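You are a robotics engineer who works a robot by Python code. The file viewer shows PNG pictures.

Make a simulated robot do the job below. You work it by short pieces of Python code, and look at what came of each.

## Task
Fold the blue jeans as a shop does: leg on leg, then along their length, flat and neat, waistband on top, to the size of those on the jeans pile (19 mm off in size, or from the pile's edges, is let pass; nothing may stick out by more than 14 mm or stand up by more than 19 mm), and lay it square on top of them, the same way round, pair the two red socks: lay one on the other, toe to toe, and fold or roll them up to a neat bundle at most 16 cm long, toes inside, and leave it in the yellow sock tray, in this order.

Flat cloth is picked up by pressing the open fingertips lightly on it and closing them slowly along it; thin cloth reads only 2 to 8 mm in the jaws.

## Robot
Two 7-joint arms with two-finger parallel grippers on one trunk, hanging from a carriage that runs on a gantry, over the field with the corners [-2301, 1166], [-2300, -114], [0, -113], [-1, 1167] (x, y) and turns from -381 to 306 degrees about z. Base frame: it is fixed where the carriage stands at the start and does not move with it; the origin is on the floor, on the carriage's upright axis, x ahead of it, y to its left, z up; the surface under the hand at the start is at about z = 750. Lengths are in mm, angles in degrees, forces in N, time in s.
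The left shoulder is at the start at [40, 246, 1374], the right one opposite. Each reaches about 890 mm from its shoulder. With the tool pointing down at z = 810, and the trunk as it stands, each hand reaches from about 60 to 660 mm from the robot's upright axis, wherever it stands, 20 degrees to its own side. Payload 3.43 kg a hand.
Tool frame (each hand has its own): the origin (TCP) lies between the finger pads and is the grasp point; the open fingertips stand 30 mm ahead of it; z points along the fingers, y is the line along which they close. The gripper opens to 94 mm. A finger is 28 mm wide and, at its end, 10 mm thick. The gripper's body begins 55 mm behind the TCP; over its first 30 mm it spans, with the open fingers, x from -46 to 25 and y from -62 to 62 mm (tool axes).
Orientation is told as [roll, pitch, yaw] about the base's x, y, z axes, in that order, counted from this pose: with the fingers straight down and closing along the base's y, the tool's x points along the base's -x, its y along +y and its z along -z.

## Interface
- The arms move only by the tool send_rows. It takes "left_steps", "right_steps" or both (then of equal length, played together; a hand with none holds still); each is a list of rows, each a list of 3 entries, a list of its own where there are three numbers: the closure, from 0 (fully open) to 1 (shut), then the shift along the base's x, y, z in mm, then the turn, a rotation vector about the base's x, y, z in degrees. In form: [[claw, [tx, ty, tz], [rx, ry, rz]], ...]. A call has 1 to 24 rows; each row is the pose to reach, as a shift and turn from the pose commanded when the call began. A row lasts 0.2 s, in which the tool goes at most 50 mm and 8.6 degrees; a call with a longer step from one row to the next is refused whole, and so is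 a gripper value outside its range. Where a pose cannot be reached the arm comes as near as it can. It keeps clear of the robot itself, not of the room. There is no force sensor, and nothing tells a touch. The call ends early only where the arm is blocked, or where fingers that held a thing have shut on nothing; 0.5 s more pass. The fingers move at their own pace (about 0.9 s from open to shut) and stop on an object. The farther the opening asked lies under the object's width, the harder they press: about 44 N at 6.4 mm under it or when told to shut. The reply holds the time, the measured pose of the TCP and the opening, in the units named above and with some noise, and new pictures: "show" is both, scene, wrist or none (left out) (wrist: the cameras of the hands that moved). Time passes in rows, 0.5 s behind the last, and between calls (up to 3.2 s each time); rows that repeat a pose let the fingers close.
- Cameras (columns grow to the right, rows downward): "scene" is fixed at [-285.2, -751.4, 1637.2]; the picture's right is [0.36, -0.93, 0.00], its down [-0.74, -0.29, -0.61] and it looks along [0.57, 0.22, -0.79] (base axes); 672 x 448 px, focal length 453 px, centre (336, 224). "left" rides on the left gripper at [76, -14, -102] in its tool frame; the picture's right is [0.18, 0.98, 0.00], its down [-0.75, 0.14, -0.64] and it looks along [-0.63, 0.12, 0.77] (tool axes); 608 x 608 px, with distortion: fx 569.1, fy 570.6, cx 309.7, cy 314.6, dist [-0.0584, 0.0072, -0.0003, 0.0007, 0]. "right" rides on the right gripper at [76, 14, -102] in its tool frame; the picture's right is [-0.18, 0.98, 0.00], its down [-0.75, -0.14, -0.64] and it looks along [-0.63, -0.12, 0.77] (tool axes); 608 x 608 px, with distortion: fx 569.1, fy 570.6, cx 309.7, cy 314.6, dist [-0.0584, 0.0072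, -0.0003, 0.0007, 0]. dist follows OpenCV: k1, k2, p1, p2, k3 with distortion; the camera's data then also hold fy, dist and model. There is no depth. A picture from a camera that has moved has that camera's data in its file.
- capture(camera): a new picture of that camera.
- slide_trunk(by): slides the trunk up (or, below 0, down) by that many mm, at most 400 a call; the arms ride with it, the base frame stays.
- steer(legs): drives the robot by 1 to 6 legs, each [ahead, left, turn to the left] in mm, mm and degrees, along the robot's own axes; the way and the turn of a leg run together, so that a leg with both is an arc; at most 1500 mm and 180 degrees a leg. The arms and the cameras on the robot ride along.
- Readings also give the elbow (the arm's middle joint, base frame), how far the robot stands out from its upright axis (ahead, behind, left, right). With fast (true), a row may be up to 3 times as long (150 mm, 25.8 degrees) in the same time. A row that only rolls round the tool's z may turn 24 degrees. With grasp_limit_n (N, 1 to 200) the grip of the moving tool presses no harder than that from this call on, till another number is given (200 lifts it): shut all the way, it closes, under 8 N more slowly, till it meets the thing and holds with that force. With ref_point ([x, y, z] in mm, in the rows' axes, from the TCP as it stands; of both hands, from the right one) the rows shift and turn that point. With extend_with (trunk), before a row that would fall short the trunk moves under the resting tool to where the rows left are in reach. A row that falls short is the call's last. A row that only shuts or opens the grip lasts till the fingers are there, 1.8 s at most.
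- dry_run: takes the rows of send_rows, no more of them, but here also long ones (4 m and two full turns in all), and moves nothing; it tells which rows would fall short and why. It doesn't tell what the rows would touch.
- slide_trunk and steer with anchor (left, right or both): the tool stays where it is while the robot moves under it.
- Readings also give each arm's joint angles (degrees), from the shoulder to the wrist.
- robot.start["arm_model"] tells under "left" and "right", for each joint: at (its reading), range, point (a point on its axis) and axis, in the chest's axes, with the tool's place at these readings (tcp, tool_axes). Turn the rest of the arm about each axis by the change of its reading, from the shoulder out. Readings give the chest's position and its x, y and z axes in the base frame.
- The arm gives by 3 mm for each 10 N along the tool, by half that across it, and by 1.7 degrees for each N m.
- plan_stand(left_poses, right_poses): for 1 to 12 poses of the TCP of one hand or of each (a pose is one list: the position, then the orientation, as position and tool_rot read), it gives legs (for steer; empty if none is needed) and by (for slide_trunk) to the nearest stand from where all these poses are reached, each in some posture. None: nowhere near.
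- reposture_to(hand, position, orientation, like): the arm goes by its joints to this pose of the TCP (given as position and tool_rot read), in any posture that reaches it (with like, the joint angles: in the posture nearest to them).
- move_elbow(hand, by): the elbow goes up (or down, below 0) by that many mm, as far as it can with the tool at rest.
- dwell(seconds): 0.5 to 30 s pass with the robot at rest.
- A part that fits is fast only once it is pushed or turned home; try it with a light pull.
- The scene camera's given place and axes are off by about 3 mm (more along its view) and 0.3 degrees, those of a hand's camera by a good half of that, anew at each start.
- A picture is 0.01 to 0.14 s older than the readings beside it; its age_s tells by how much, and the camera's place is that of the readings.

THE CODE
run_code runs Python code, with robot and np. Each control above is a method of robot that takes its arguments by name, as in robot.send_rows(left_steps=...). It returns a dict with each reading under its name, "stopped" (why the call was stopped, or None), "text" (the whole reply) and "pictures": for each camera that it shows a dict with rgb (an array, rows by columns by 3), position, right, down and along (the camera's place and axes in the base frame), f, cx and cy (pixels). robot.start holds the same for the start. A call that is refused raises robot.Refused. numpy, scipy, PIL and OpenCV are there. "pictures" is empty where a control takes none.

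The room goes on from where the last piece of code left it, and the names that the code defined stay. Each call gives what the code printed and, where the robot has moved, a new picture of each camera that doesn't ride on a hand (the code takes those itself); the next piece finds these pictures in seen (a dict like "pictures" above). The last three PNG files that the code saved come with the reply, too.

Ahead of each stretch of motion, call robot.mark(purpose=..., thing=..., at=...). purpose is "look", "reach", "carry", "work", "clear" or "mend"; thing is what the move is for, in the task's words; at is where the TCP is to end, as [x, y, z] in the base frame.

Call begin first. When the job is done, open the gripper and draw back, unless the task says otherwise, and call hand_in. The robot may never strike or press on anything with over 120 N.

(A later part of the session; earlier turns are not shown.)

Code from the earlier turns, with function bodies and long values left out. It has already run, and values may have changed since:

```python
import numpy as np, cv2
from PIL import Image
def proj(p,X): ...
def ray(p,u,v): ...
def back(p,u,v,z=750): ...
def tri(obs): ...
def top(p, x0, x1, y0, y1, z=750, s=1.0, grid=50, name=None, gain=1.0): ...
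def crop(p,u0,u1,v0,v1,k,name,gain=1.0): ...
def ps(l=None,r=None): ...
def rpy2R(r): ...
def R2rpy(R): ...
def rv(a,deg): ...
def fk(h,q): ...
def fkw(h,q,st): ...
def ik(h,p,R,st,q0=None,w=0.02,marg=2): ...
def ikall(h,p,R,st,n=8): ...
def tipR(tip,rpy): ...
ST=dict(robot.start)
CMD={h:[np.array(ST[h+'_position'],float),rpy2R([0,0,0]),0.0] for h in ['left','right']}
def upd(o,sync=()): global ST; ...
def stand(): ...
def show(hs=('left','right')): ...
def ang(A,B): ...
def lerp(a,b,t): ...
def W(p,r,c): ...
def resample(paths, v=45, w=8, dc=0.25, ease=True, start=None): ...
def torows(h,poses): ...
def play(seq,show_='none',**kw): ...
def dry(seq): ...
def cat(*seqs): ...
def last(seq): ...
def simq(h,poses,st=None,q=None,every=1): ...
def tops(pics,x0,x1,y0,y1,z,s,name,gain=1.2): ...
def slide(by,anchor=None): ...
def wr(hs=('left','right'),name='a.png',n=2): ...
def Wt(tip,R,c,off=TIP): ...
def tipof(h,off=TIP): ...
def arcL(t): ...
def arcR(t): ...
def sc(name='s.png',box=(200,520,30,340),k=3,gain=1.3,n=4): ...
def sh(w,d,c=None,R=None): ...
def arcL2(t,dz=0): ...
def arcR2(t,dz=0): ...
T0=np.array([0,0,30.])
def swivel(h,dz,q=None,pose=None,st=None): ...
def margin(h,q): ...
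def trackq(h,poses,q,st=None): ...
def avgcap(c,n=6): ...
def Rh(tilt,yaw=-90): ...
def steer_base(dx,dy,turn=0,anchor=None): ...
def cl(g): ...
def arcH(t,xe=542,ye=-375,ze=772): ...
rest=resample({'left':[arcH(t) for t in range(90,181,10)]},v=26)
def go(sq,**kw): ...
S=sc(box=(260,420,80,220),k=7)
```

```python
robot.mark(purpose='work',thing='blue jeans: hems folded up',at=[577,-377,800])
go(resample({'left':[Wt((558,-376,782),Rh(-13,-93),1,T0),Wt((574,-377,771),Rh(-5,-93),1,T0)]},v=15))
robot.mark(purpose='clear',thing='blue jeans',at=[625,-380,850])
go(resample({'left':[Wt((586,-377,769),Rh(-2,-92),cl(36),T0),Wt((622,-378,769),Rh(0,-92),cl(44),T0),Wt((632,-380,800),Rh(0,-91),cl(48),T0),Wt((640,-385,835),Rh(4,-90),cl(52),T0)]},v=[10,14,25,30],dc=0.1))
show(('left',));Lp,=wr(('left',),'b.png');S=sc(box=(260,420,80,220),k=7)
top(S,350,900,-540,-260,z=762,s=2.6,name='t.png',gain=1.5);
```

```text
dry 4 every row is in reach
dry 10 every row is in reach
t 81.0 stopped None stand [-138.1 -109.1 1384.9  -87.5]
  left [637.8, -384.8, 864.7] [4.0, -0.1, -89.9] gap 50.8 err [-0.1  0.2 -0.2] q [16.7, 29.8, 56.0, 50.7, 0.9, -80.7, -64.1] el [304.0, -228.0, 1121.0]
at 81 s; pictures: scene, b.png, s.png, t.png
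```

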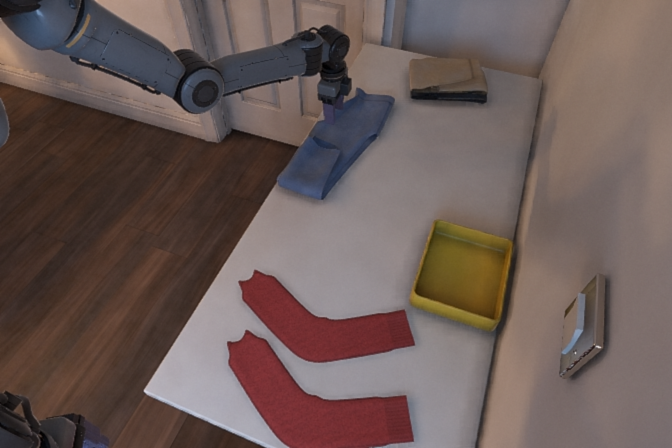

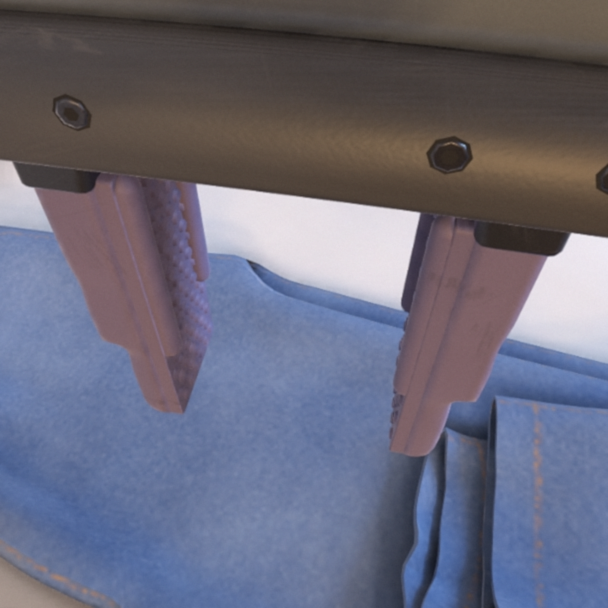

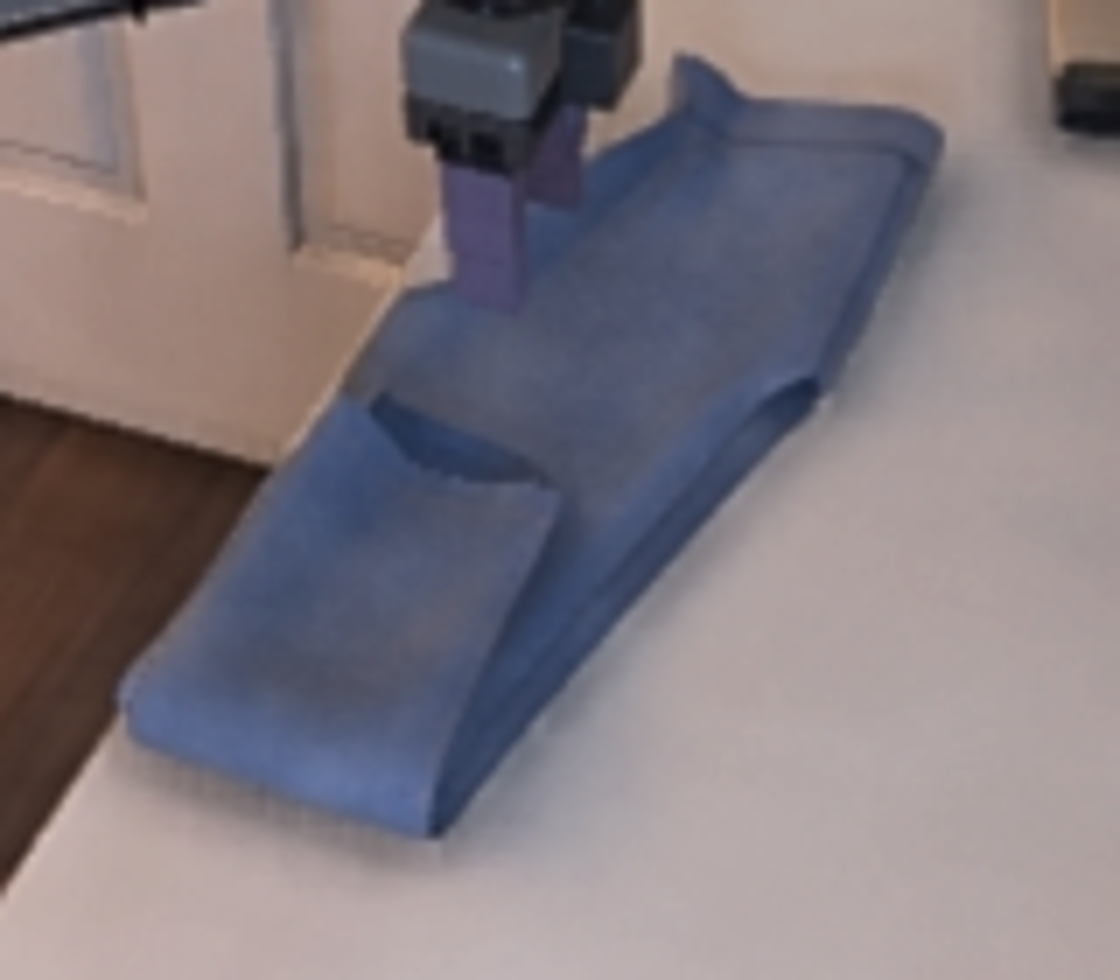

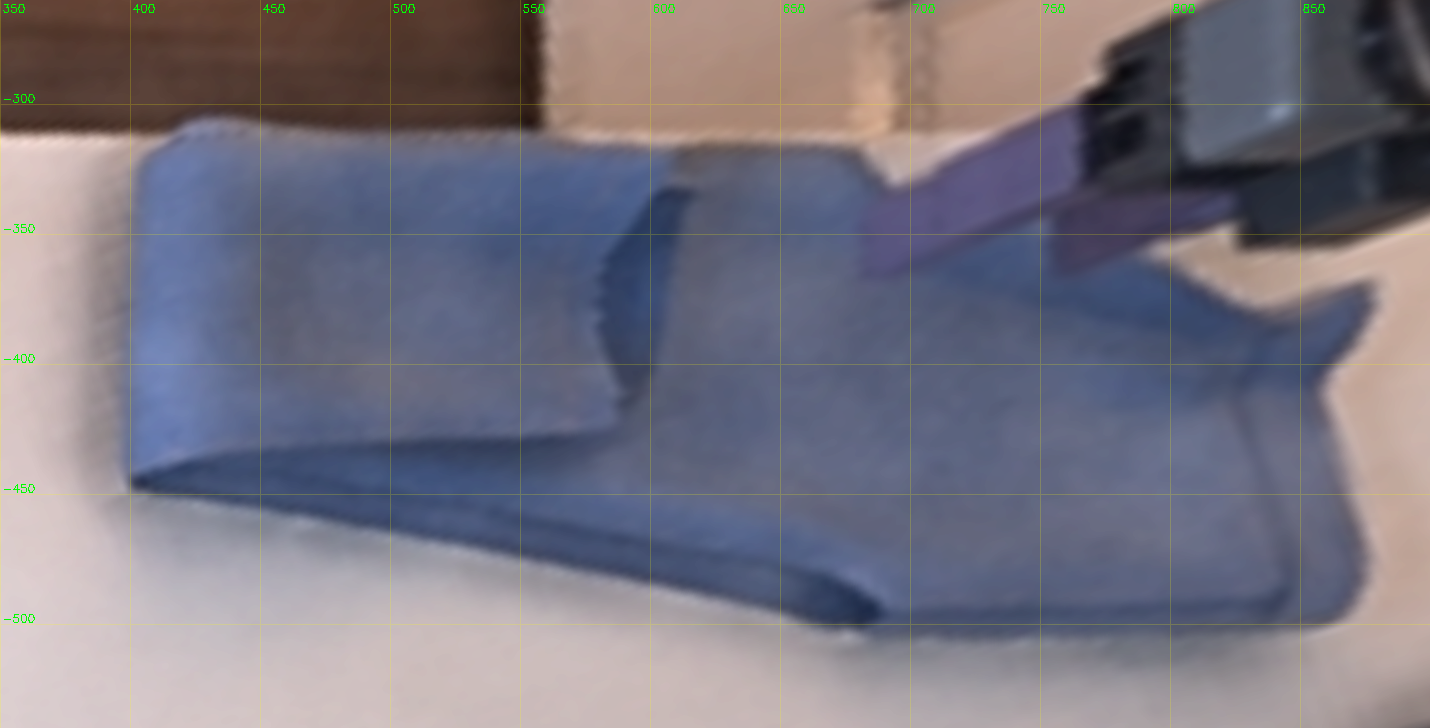

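```python
robot.mark(purpose='reach',thing='blue jeans: waistband',at=[843,-440,783])
steer_base(150,-1);show()
q=np.array(ST['left_joint angles'])
for z in (1300,1200,1150,1110):
    st=stand()[:2]+(z,stand()[3]);q=simq('left',[CMD['left']],st,q)
```

```text
steer None None
t 82.9 stopped None stand [  -0.  -110.  1384.9  -87.6]
  left [775.9, -386.5, 864.8] [4.1, -0.1, -90.0] gap 50.8 err [0. 0. 0.] q [16.7, 29.8, 56.0, 50.6, 0.9, -80.7, -64.2] el [442.0, -229.0, 1121.0]
  right [-181.8, -470.9, 1079.7] [-0.1, 0.1, -60.2] gap 93.9 err [0. 0. 0.] q [103.9, 44.2, -114.7, 130.4, -72.3, -1.9, 146.4] el [-449.0, -428.0, 1435.0]
left 0 [ 776. -386.  865.] 0.0 0.0 [ 16.  29.  56.  66.   1. -95. -64.] [ 438. -225. 1032.]
left 0 [ 776. -386.  865.] 0.0 0.0 [  18.   32.   56.   76.    1. -109.  -64.] [ 453. -231.  945.]
left 0 [ 776. -386.  865.] 5.5 1.7 [  20.   34.   55.   80.    0. -113.  -64.] [ 463. -236.  905.]
left 0 [ 776. -386.  865.] 17.5 5.9 [  21.   35.   55.   82.    0. -113.  -64.] [ 469. -239.  872.]
at 83 s; pictures: scene
```

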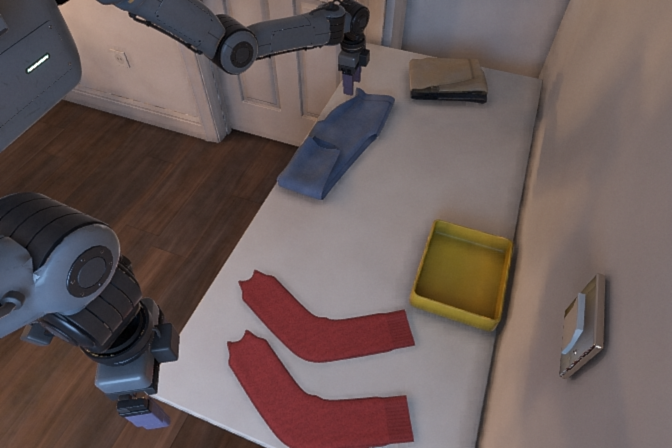

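```python
def Rt(tilt,roll,yaw=-90): return rv([1,0,0],-roll)@Rh(tilt,yaw)   # roll>0: fingers point to -y
robot.mark(purpose='look',thing='jeans pile: does it lie loose',at=[880,-555,795])
go(resample({'left':[Wt((845,-510,835),Rt(32,15),1,T0)]},v=35))
slide(-255,'left');show()
Lp,=wr(('left',),'b.png');top(Lp,800,1160,-800,-440,z=770,s=2.5,name='t.png',gain=1.3);
```

```text
dry 5 every row is in reach
None None
t 89.3 stopped None stand [  -0.  -110.  1130.8  -87.6]
  left [828.9, -503.2, 860.1] [32.0, -15.1, -90.1] gap 0.0 err [0. 0. 0.] q [23.1, 33.5, 40.9, 75.8, 13.5, -81.0, -60.4] el [457.0, -259.0, 891.0]
  right [-182.2, -470.7, 825.2] [-0.1, 0.1, -60.2] gap 93.9 err [0. 0. 0.] q [103.8, 44.2, -114.7, 130.4, -72.3, -2.0, 146.4] el [-449.0, -428.0, 1181.0]
at 89 s; pictures: scene, b.png, t.png
```

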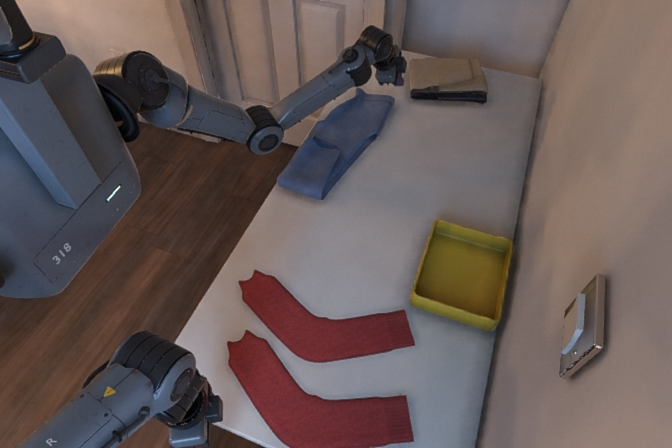

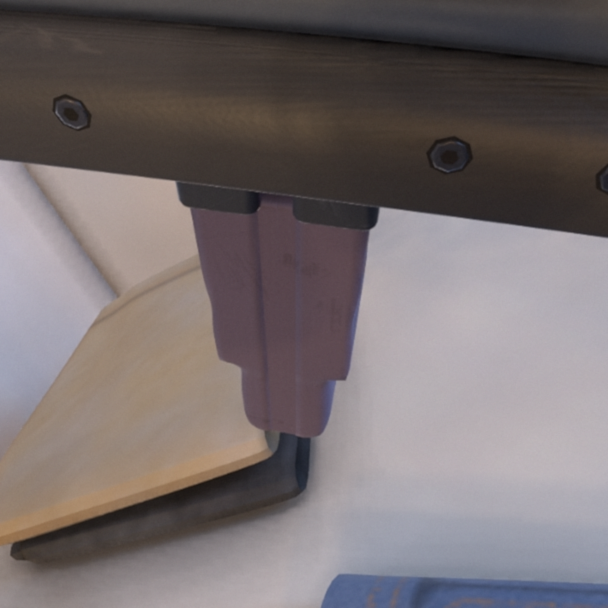

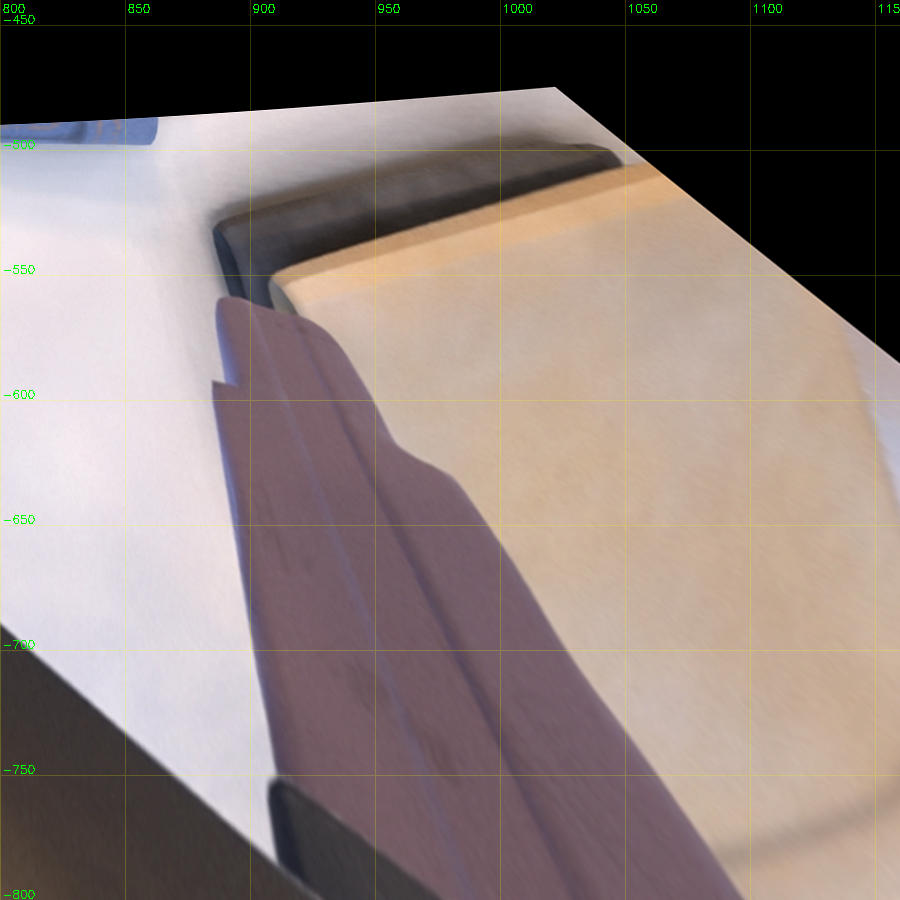

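```python
Sa=avgcap('scene',6)
Rp_=Rt(32,15)
go(resample({'left':[Wt((868,-560,790),Rp_,1,T0),Wt((882,-570,771),Rp_,1,T0),Wt((898,-570,771),Rp_,1,T0)]},v=[30,20,6]))
show(('left',));print(tipof('left',T0));Lq,=wr(('left',),'b.png');Sb=avgcap('scene',6)
Image.fromarray(np.vstack([np.array(Image.fromarray(p['rgb'][45:115,390:510]).resize((960,560),Image.BICUBIC)) for p in (Sa,Sb)])).save('s.png')
```

```text
dry 8 every row is in reach
t 91.1 stopped None stand [-1.0000e-01 -1.1010e+02  1.1308e+03 -8.7600e+01]
  left [881.4, -564.0, 796.0] [31.9, -15.0, -89.9] gap 0.0 err [-0.7 -0.6  0.4] q [40.6, 40.7, 31.3, 38.6, 9.4, -59.4, -55.5] el [488.0, -310.0, 961.0]
[ 897.26463093 -570.56422225  771.39868963]
at 91 s; pictures: scene, b.png, s.png
```

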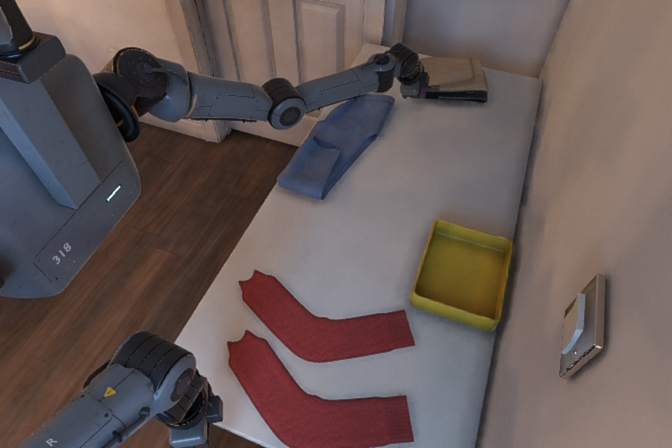

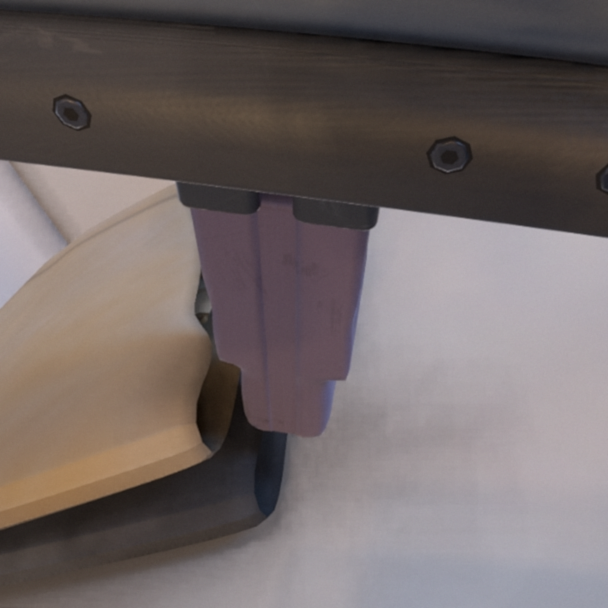

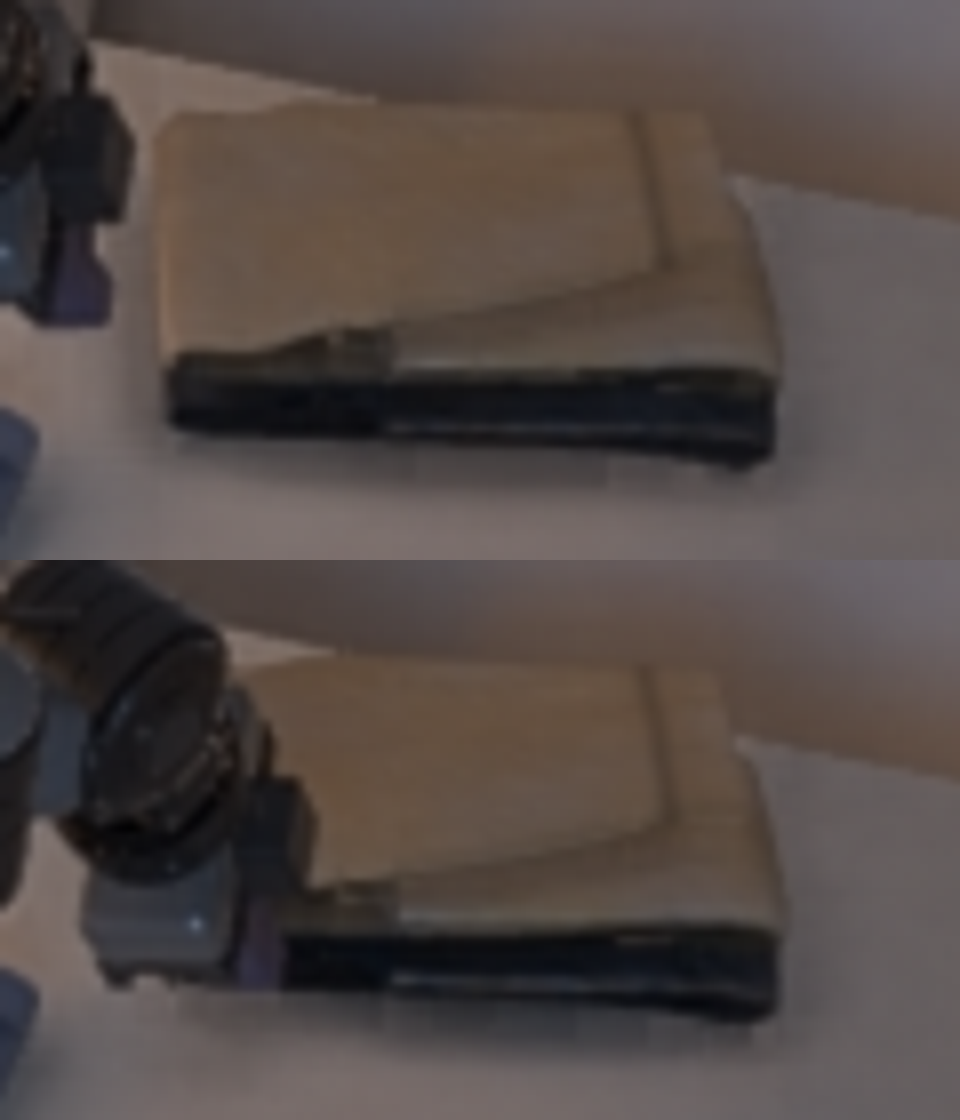

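```python
def reg(a,b,box):
    u0,u1,v0,v1=box
    A=cv2.resize(a['rgb'][v0:v1,u0:u1].astype(np.float32).mean(2),None,fx=4,fy=4,interpolation=cv2.INTER_CUBIC);B=cv2.resize(b['rgb'][v0:v1,u0:u1].astype(np.float32).mean(2),None,fx=4,fy=4,interpolation=cv2.INTER_CUBIC)
    M=np.eye(2,3,dtype=np.float32);cc,M=cv2.findTransformECC(A,B,M,cv2.MOTION_TRANSLATION,(3,100,1e-6),None,3);return M[:,2]/4,cc
for n,b,z in [('tan waistband',(462,476,62,82),787),('tan notch',(432,446,82,92),780),('dark right',(474,492,95,106),755),('dark notch',(430,448,93,104),755),('table corner',(530,548,70,90),750)]:
    d,cc=reg(Sa,Sb,b);u,v=(b[0]+b[1])/2,(b[2]+b[3])/2
    print(n,d.round(2),round(cc,3),(back(Sb,u+d[0],v+d[1],z)-back(Sb,u,v,z)).round(1))
tops([Lp,Lq],860,1060,-660,-480,758,4,'t.png',1.5)
```

```text
tan waistband [ 0.78 -0.74] 0.967 [ 5.  -1.5  0. ]
tan notch [ 0.24 -0.81] 0.961 [4.4 0.3 0. ]
dark right [ 0.26 -0.38] 0.984 [ 2.2 -0.4  0. ]
dark notch [-0.04 -0.77] 0.97 [3.8 1.  0. ]
table corner [ 0.06 -0.01] 0.938 [ 0.1 -0.2  0. ]
at 91 s; pictures: t.png
```

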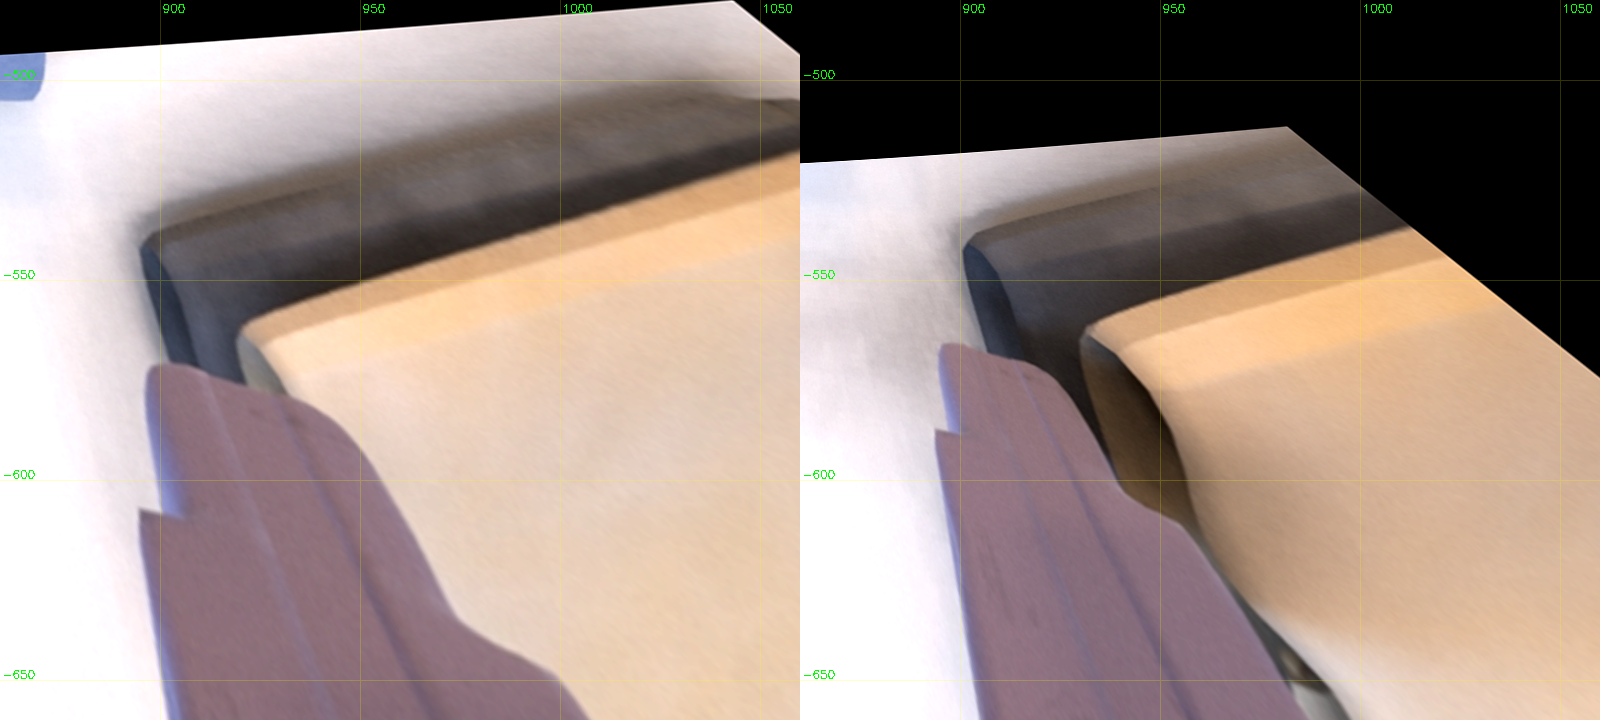

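```python
robot.mark(purpose='reach',thing='blue jeans: waistband',at=[847,-425,785])
sq=resample({'left':[Wt((880,-560,790),Rt(30,15),0.95,T0),Wt((858,-490,815),Rt(12,12),0.6,T0),Wt((845,-432,800),Rt(-4,10),0.48,T0),Wt((844,-431,785),Rt(-6,10),0.48,T0)]},v=[20,35,35,20])
go(sq);show(('left',));Lp,=wr(('left',),'b.png');top(Lp,760,920,-530,-350,z=760,s=5,name='t.png',gain=1.3);
```

```text
dry 8 every row is in reach
t 93.1 stopped None stand [-2.0000e-01 -1.1020e+02  1.1308e+03 -8.7600e+01]
  left [846.6, -425.5, 813.8] [-6.0, -10.0, -90.0] gap 49.0 err [-0.5  0.3 -0.6] q [39.5, 48.7, 55.9, 38.6, -1.1, -99.6, -69.4] el [525.0, -271.0, 985.0]
at 93 s; pictures: scene, b.png, t.png
```

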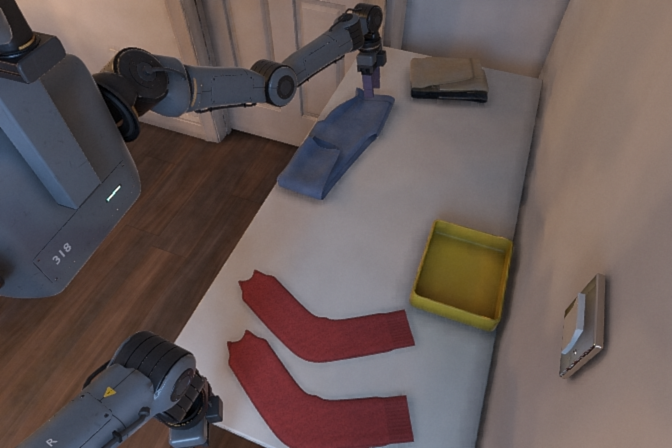

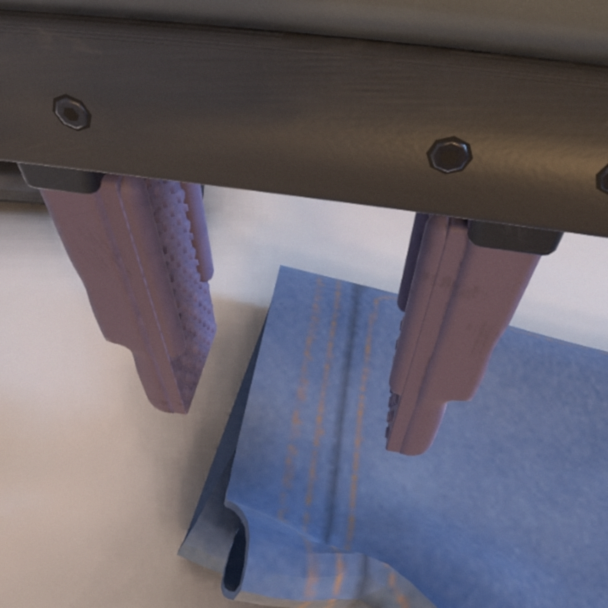

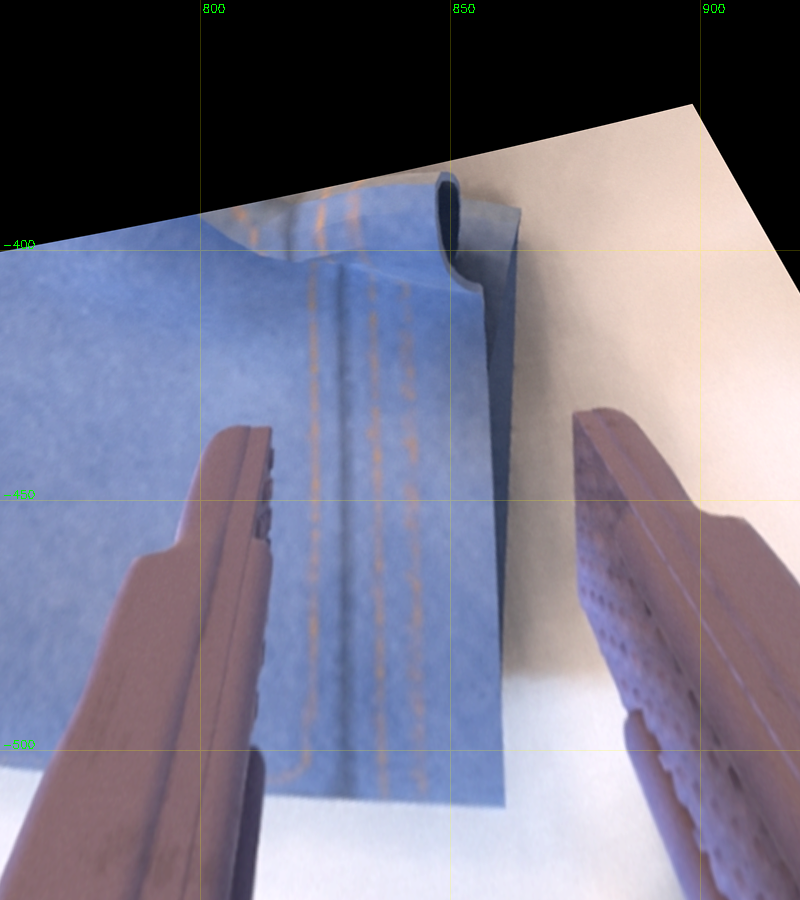

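```python
go(resample({'left':[Wt((844,-433,765),Rt(-6,10),0.48,T0),Wt((844,-433,753),Rt(-6,10),0.48,T0)]},v=[15,7]));print(tipof('left',T0))
ws=[Wt((819.5+g/2,-433,z),Rt(t,10),cl(g),T0) for g,t,z in [(38,-7.5,753.6),(28,-9,754),(18,-11,754.4),(13,-11,754.7)]]
ws.append([ws[-1][0],ws[-1][1],1.0])
sq=resample({'left':ws},dc=0.07,ease=False);sq=cat(sq,{'left':[sq['left'][-1]]})
go(sq,grasp_limit_n=20);show(('left',));print(tipof('left',T0));Lp,=wr(('left',),'b.png');S=sc(box=(260,420,60,220),k=6)
```

```text
dry 5 every row is in reach
[ 844.2641461  -433.38090744  755.21761381]
dry 9 every row is in reach
t 97.7 stopped None stand [ 9.0000e-01 -1.1030e+02  1.1308e+03 -8.7600e+01]
  left [833.9, -428.0, 786.6] [-11.0, -10.1, -90.1] gap 12.7 err [ 2.2 -0.1  2.9] q [41.0, 49.9, 56.7, 31.1, -1.8, -98.4, -69.6] el [530.0, -271.0, 992.0]
[ 828.16672538 -433.15434377  757.60754749]
at 98 s; pictures: scene, b.png, s.png
```

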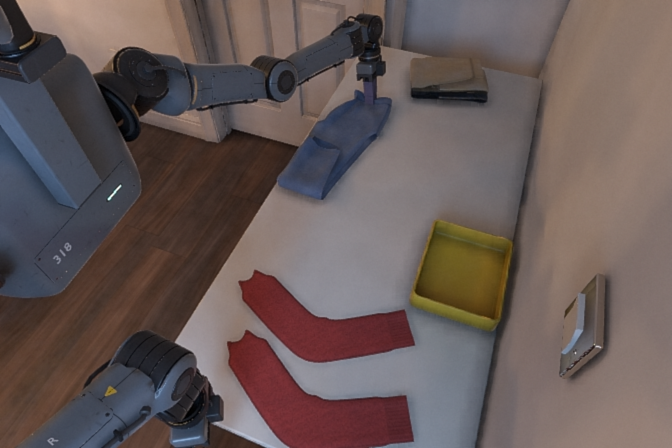

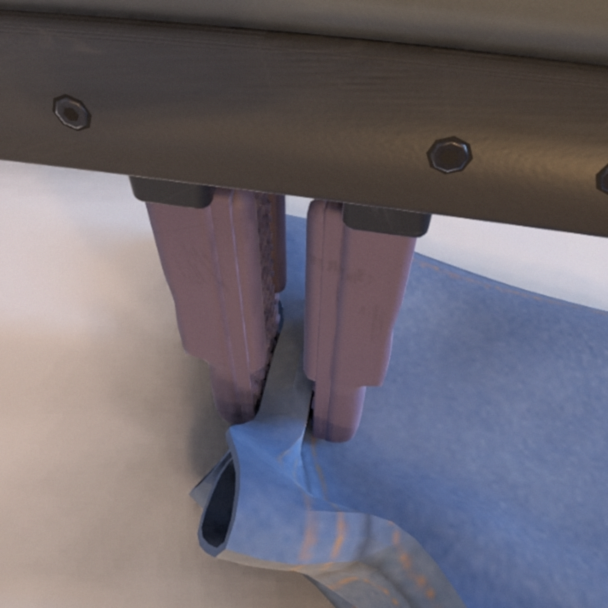

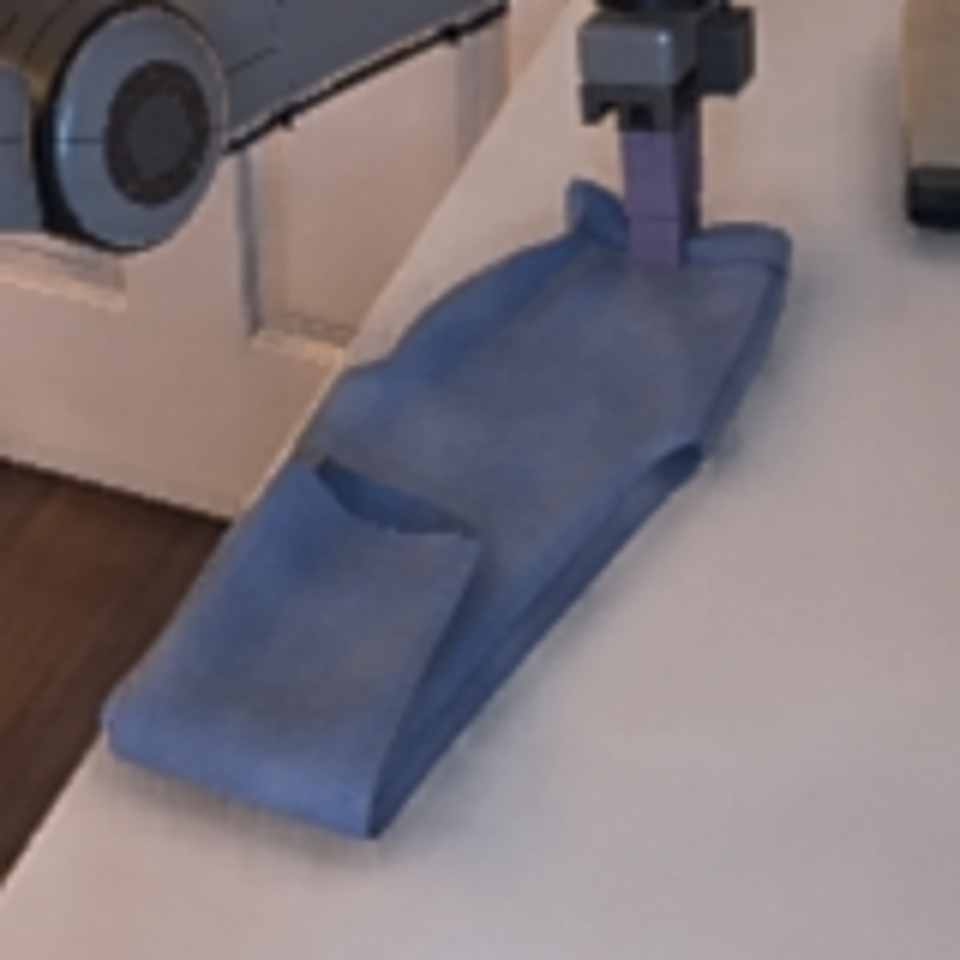

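```python
def arcW(t,xe=432,ye=-433,ze=795):
    a=np.radians(t);f=t/180;x0=826
    tilt=np.interp(t,[0,20,90,180],[-11,4,18,30])
    return Wt(((x0+xe)/2+(x0-xe)/2*np.cos(a),-433+(ye+433)*f,757+160*np.sin(a)+(ze-757)*f),Rt(tilt,10*max(0,1-t/120)),1,T0)
robot.mark(purpose='work',thing='blue jeans: waist folded over',at=arcW(180)[0].tolist())
sq=resample({'left':[arcW(t) for t in (7,14,22)]},v=22)
q=simq('left',sq['left'],every=5)
st=stand()[:2]+(1340,stand()[3]);q=simq('left',resample({'left':[arcW(t) for t in range(30,181,10)]},v=30,start=last(sq))['left'],st,q,every=3)
go(sq);show(('left',));Lp,=wr(('left',),'b.png');S=sc(box=(260,420,60,220),k=6)
```

```text
left 0 [ 830. -428.  793.] 0.0 0.0 [  38.   47.   58.   39.   -1. -101.  -69.] [ 519. -273.  973.]
left 4 [ 809. -429.  851.] 0.0 0.0 [  29.   37.   55.   69.    0. -107.  -66.] [ 480. -269.  918.]
left 0 [ 802. -429.  864.] 0.0 0.0 [ 24.  32.  59.  49.   0. -80. -66.] [ 456. -255. 1096.]
left 3 [ 739. -430.  926.] 0.0 0.0 [ 14.  21.  52.  80.   4. -93. -61.] [ 399. -226. 1048.]
left 6 [ 657. -431.  960.] 0.0 0.0 [   3.   17.   42.  101.    8. -101.  -51.] [ 367. -175. 1023.]
left 9 [ 568. -432.  961.] 0.0 0.0 [  -8.   18.   27.  114.   10. -104.  -36.] [ 365. -116. 1021.]
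left 12 [ 485. -433.  931.] 0.0 0.0 [ -16.   24.   10.  119.   10. -104.  -15.] [ 391.  -78. 1037.]
left 15 [ 427. -433.  864.] 0.0 0.0 [-16.  33. -10. 114.  11. -98.   6.] [ 428.  -83. 1056.]
left 17 [ 417. -433.  821.] 0.0 0.0 [-13.  36. -20. 107.  11. -94.  13.] [ 438.  -99. 1060.]
dry 5 every row is in reach
t 99.1 stopped None stand [  -0.  -110.1 1130.8  -87.6]
  left [808.8, -429.6, 850.3] [4.2, -8.0, -90.2] gap 12.4 err [-0.6 -0.8 -0.9] q [29.4, 37.4, 55.0, 68.3, -0.2, -107.1, -65.3] el [480.0, -270.0, 919.0]
at 99 s; pictures: scene, b.png, s.png
```

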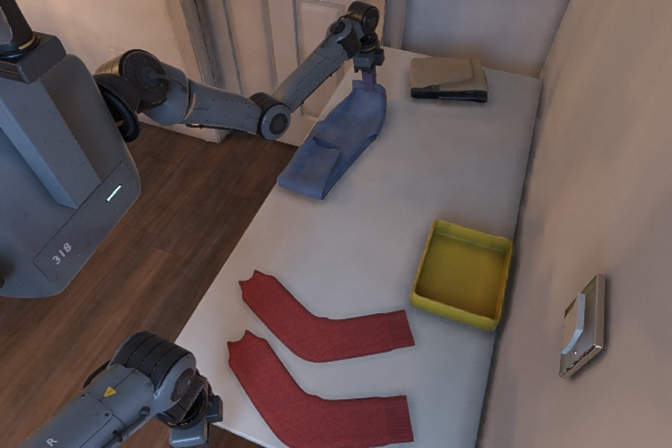

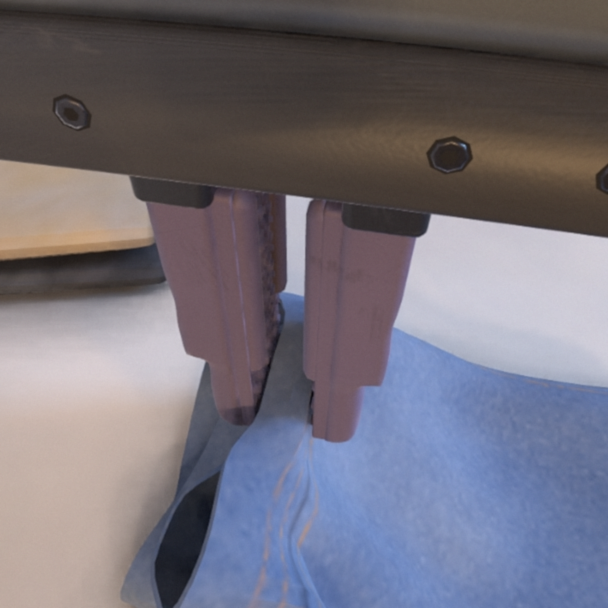

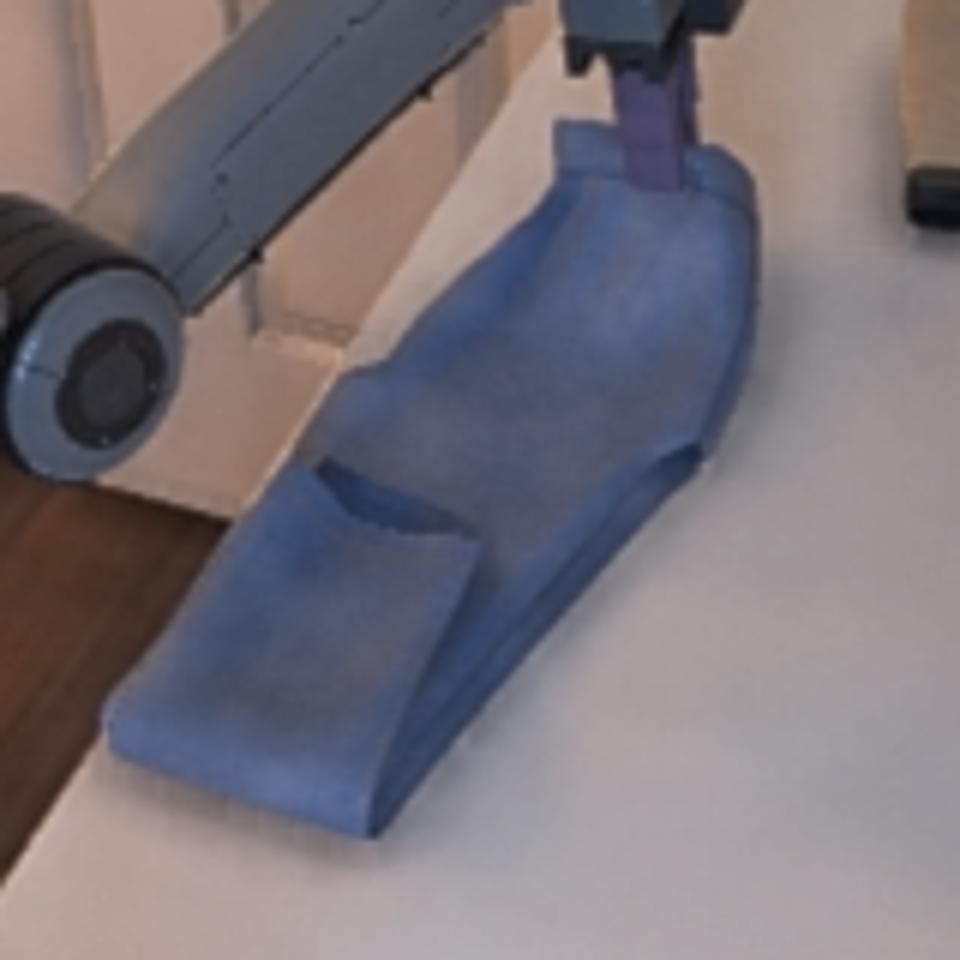

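```python
slide(210,'left');show(('left',))
go(resample({'left':[arcW(t) for t in range(30,181,10)]},v=30));show(('left',));print(tipof('left',T0))
Lp,=wr(('left',),'b.png');S=sc(box=(260,400,90,220),k=7)
top(S,350,750,-560,-260,z=768,s=3,name='t.png',gain=1.5);
```

```text
None None
t 103.0 stopped None stand [-1.0000e-01 -1.1000e+02  1.3399e+03 -8.7600e+01]
  left [808.9, -429.0, 849.7] [4.1, -8.0, -90.2] gap 12.4 err [0. 0. 0.] q [26.4, 35.3, 58.9, 40.3, 2.5, -76.0, -70.0] el [470.0, -261.0, 1113.0]
dry 18 every row is in reach
t 109.1 stopped None stand [-2.0000e-01 -1.1020e+02  1.3398e+03 -8.7600e+01]
  left [416.5, -433.0, 821.7] [30.1, 0.0, -89.9] gap 12.1 err [-0.5  0.   0.7] q [70.1, 47.5, -119.7, 100.4, -75.4, -38.9, 150.5] el [489.1, -358.0, 1241.0]
[ 431.5452992  -432.97374097  795.74545738]
at 109 s; pictures: scene, b.png, s.png, t.png
```

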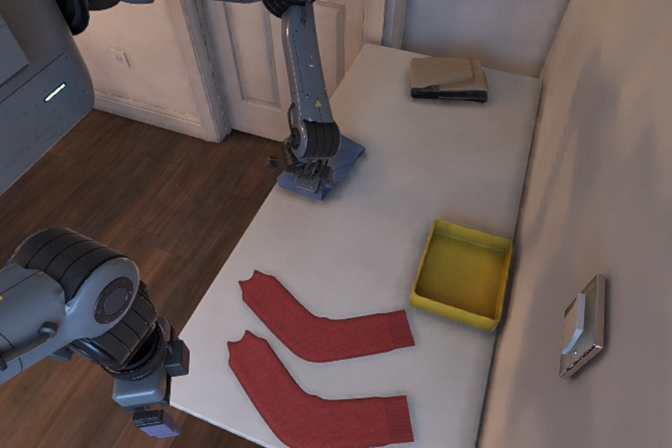

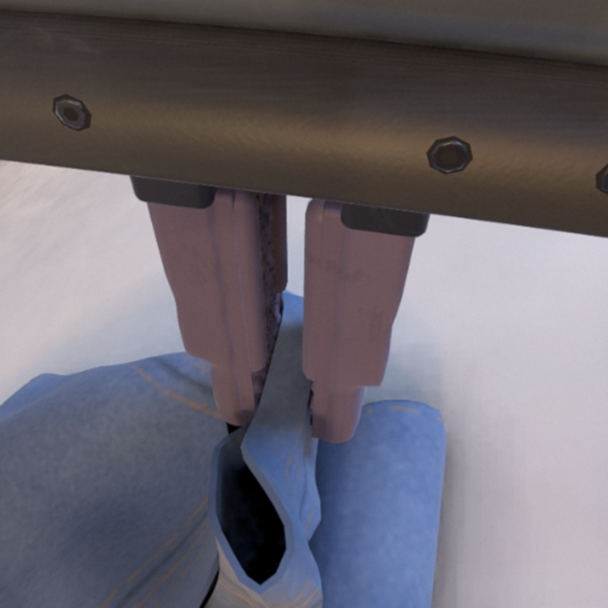

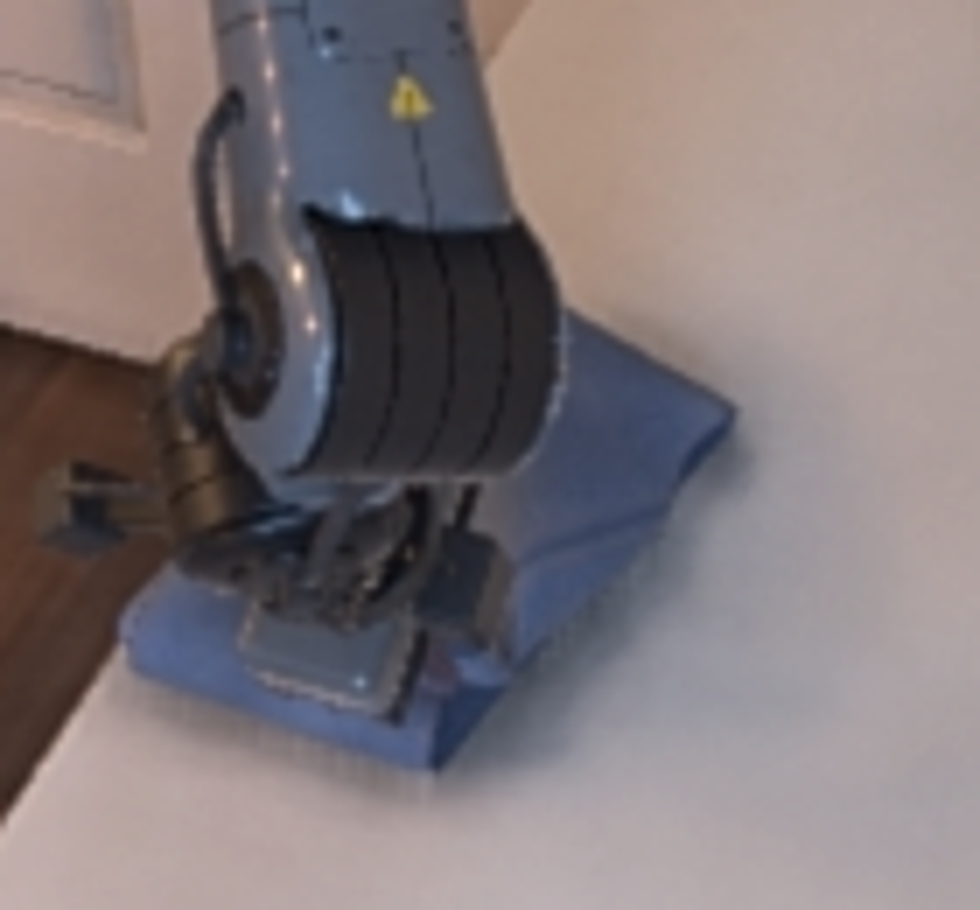

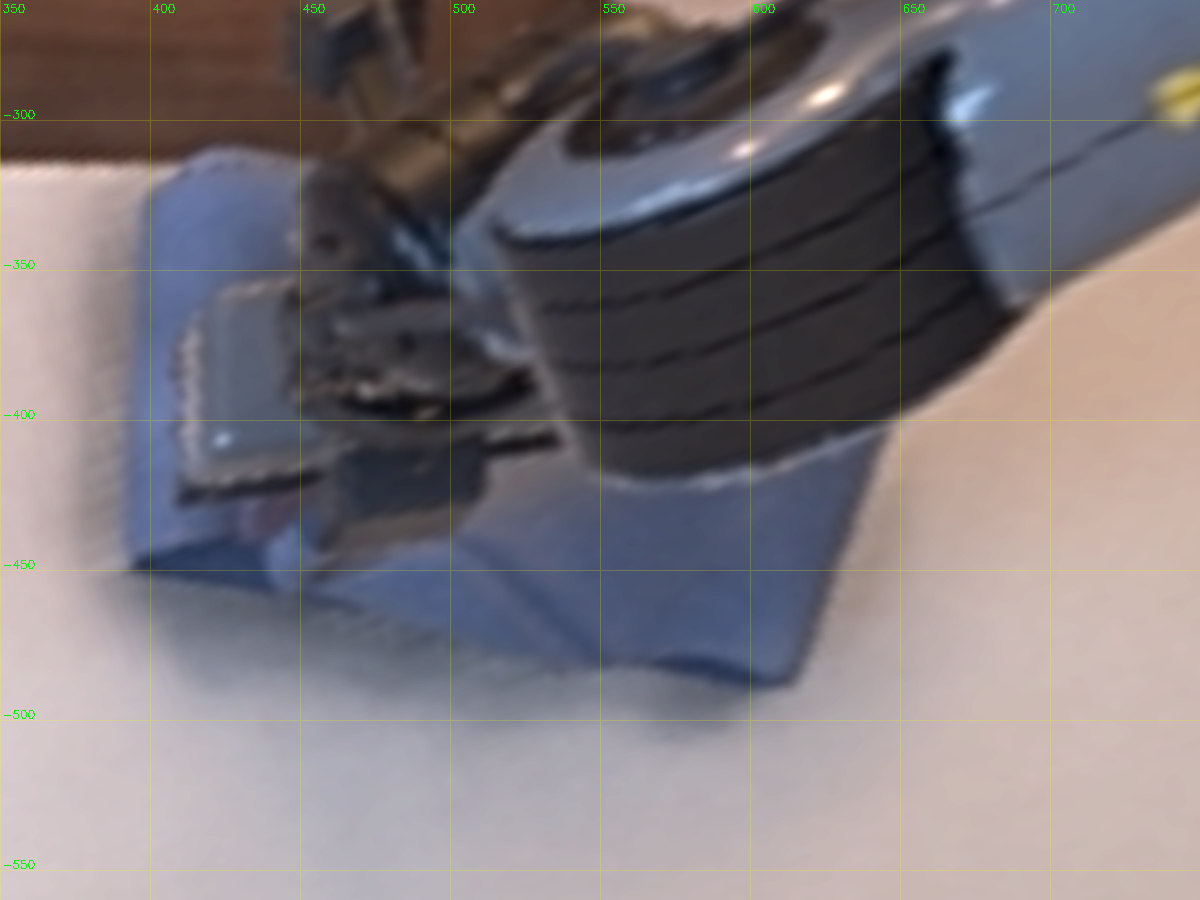

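```python
go(resample({'left':[Wt((426,-434,796),Rh(18),1,T0),Wt((421,-435,789),Rh(6),1,T0)]},v=15))
robot.mark(purpose='clear',thing='blue jeans',at=[365,-430,880])
go(resample({'left':[Wt((409,-435,788),Rh(3),cl(38),T0),Wt((376,-435,787),Rh(2),cl(46),T0),Wt((366,-433,815),Rh(4),cl(50),T0),Wt((362,-420,880),Rh(8),cl(54),T0)]},v=[10,14,25,35],dc=0.1))
show(('left',));Lp,=wr(('left',),'b.png');S=sc(box=(260,400,90,220),k=7)
top(S,350,750,-560,-260,z=768,s=3,name='t.png',gain=1.5);
```

```text
dry 4 every row is in reach
dry 11 every row is in reach
t 113.2 stopped None stand [  -0.  -109.9 1339.3  -87.6]
  left [358.7, -419.5, 910.4] [8.2, 0.0, -89.7] gap 54.2 err [0.9 0.5 0.7] q [80.6, 64.1, -113.4, 121.5, -71.1, -24.6, 144.3] el [547.0, -297.0, 1299.0]
at 113 s; pictures: scene, b.png, s.png, t.png
```

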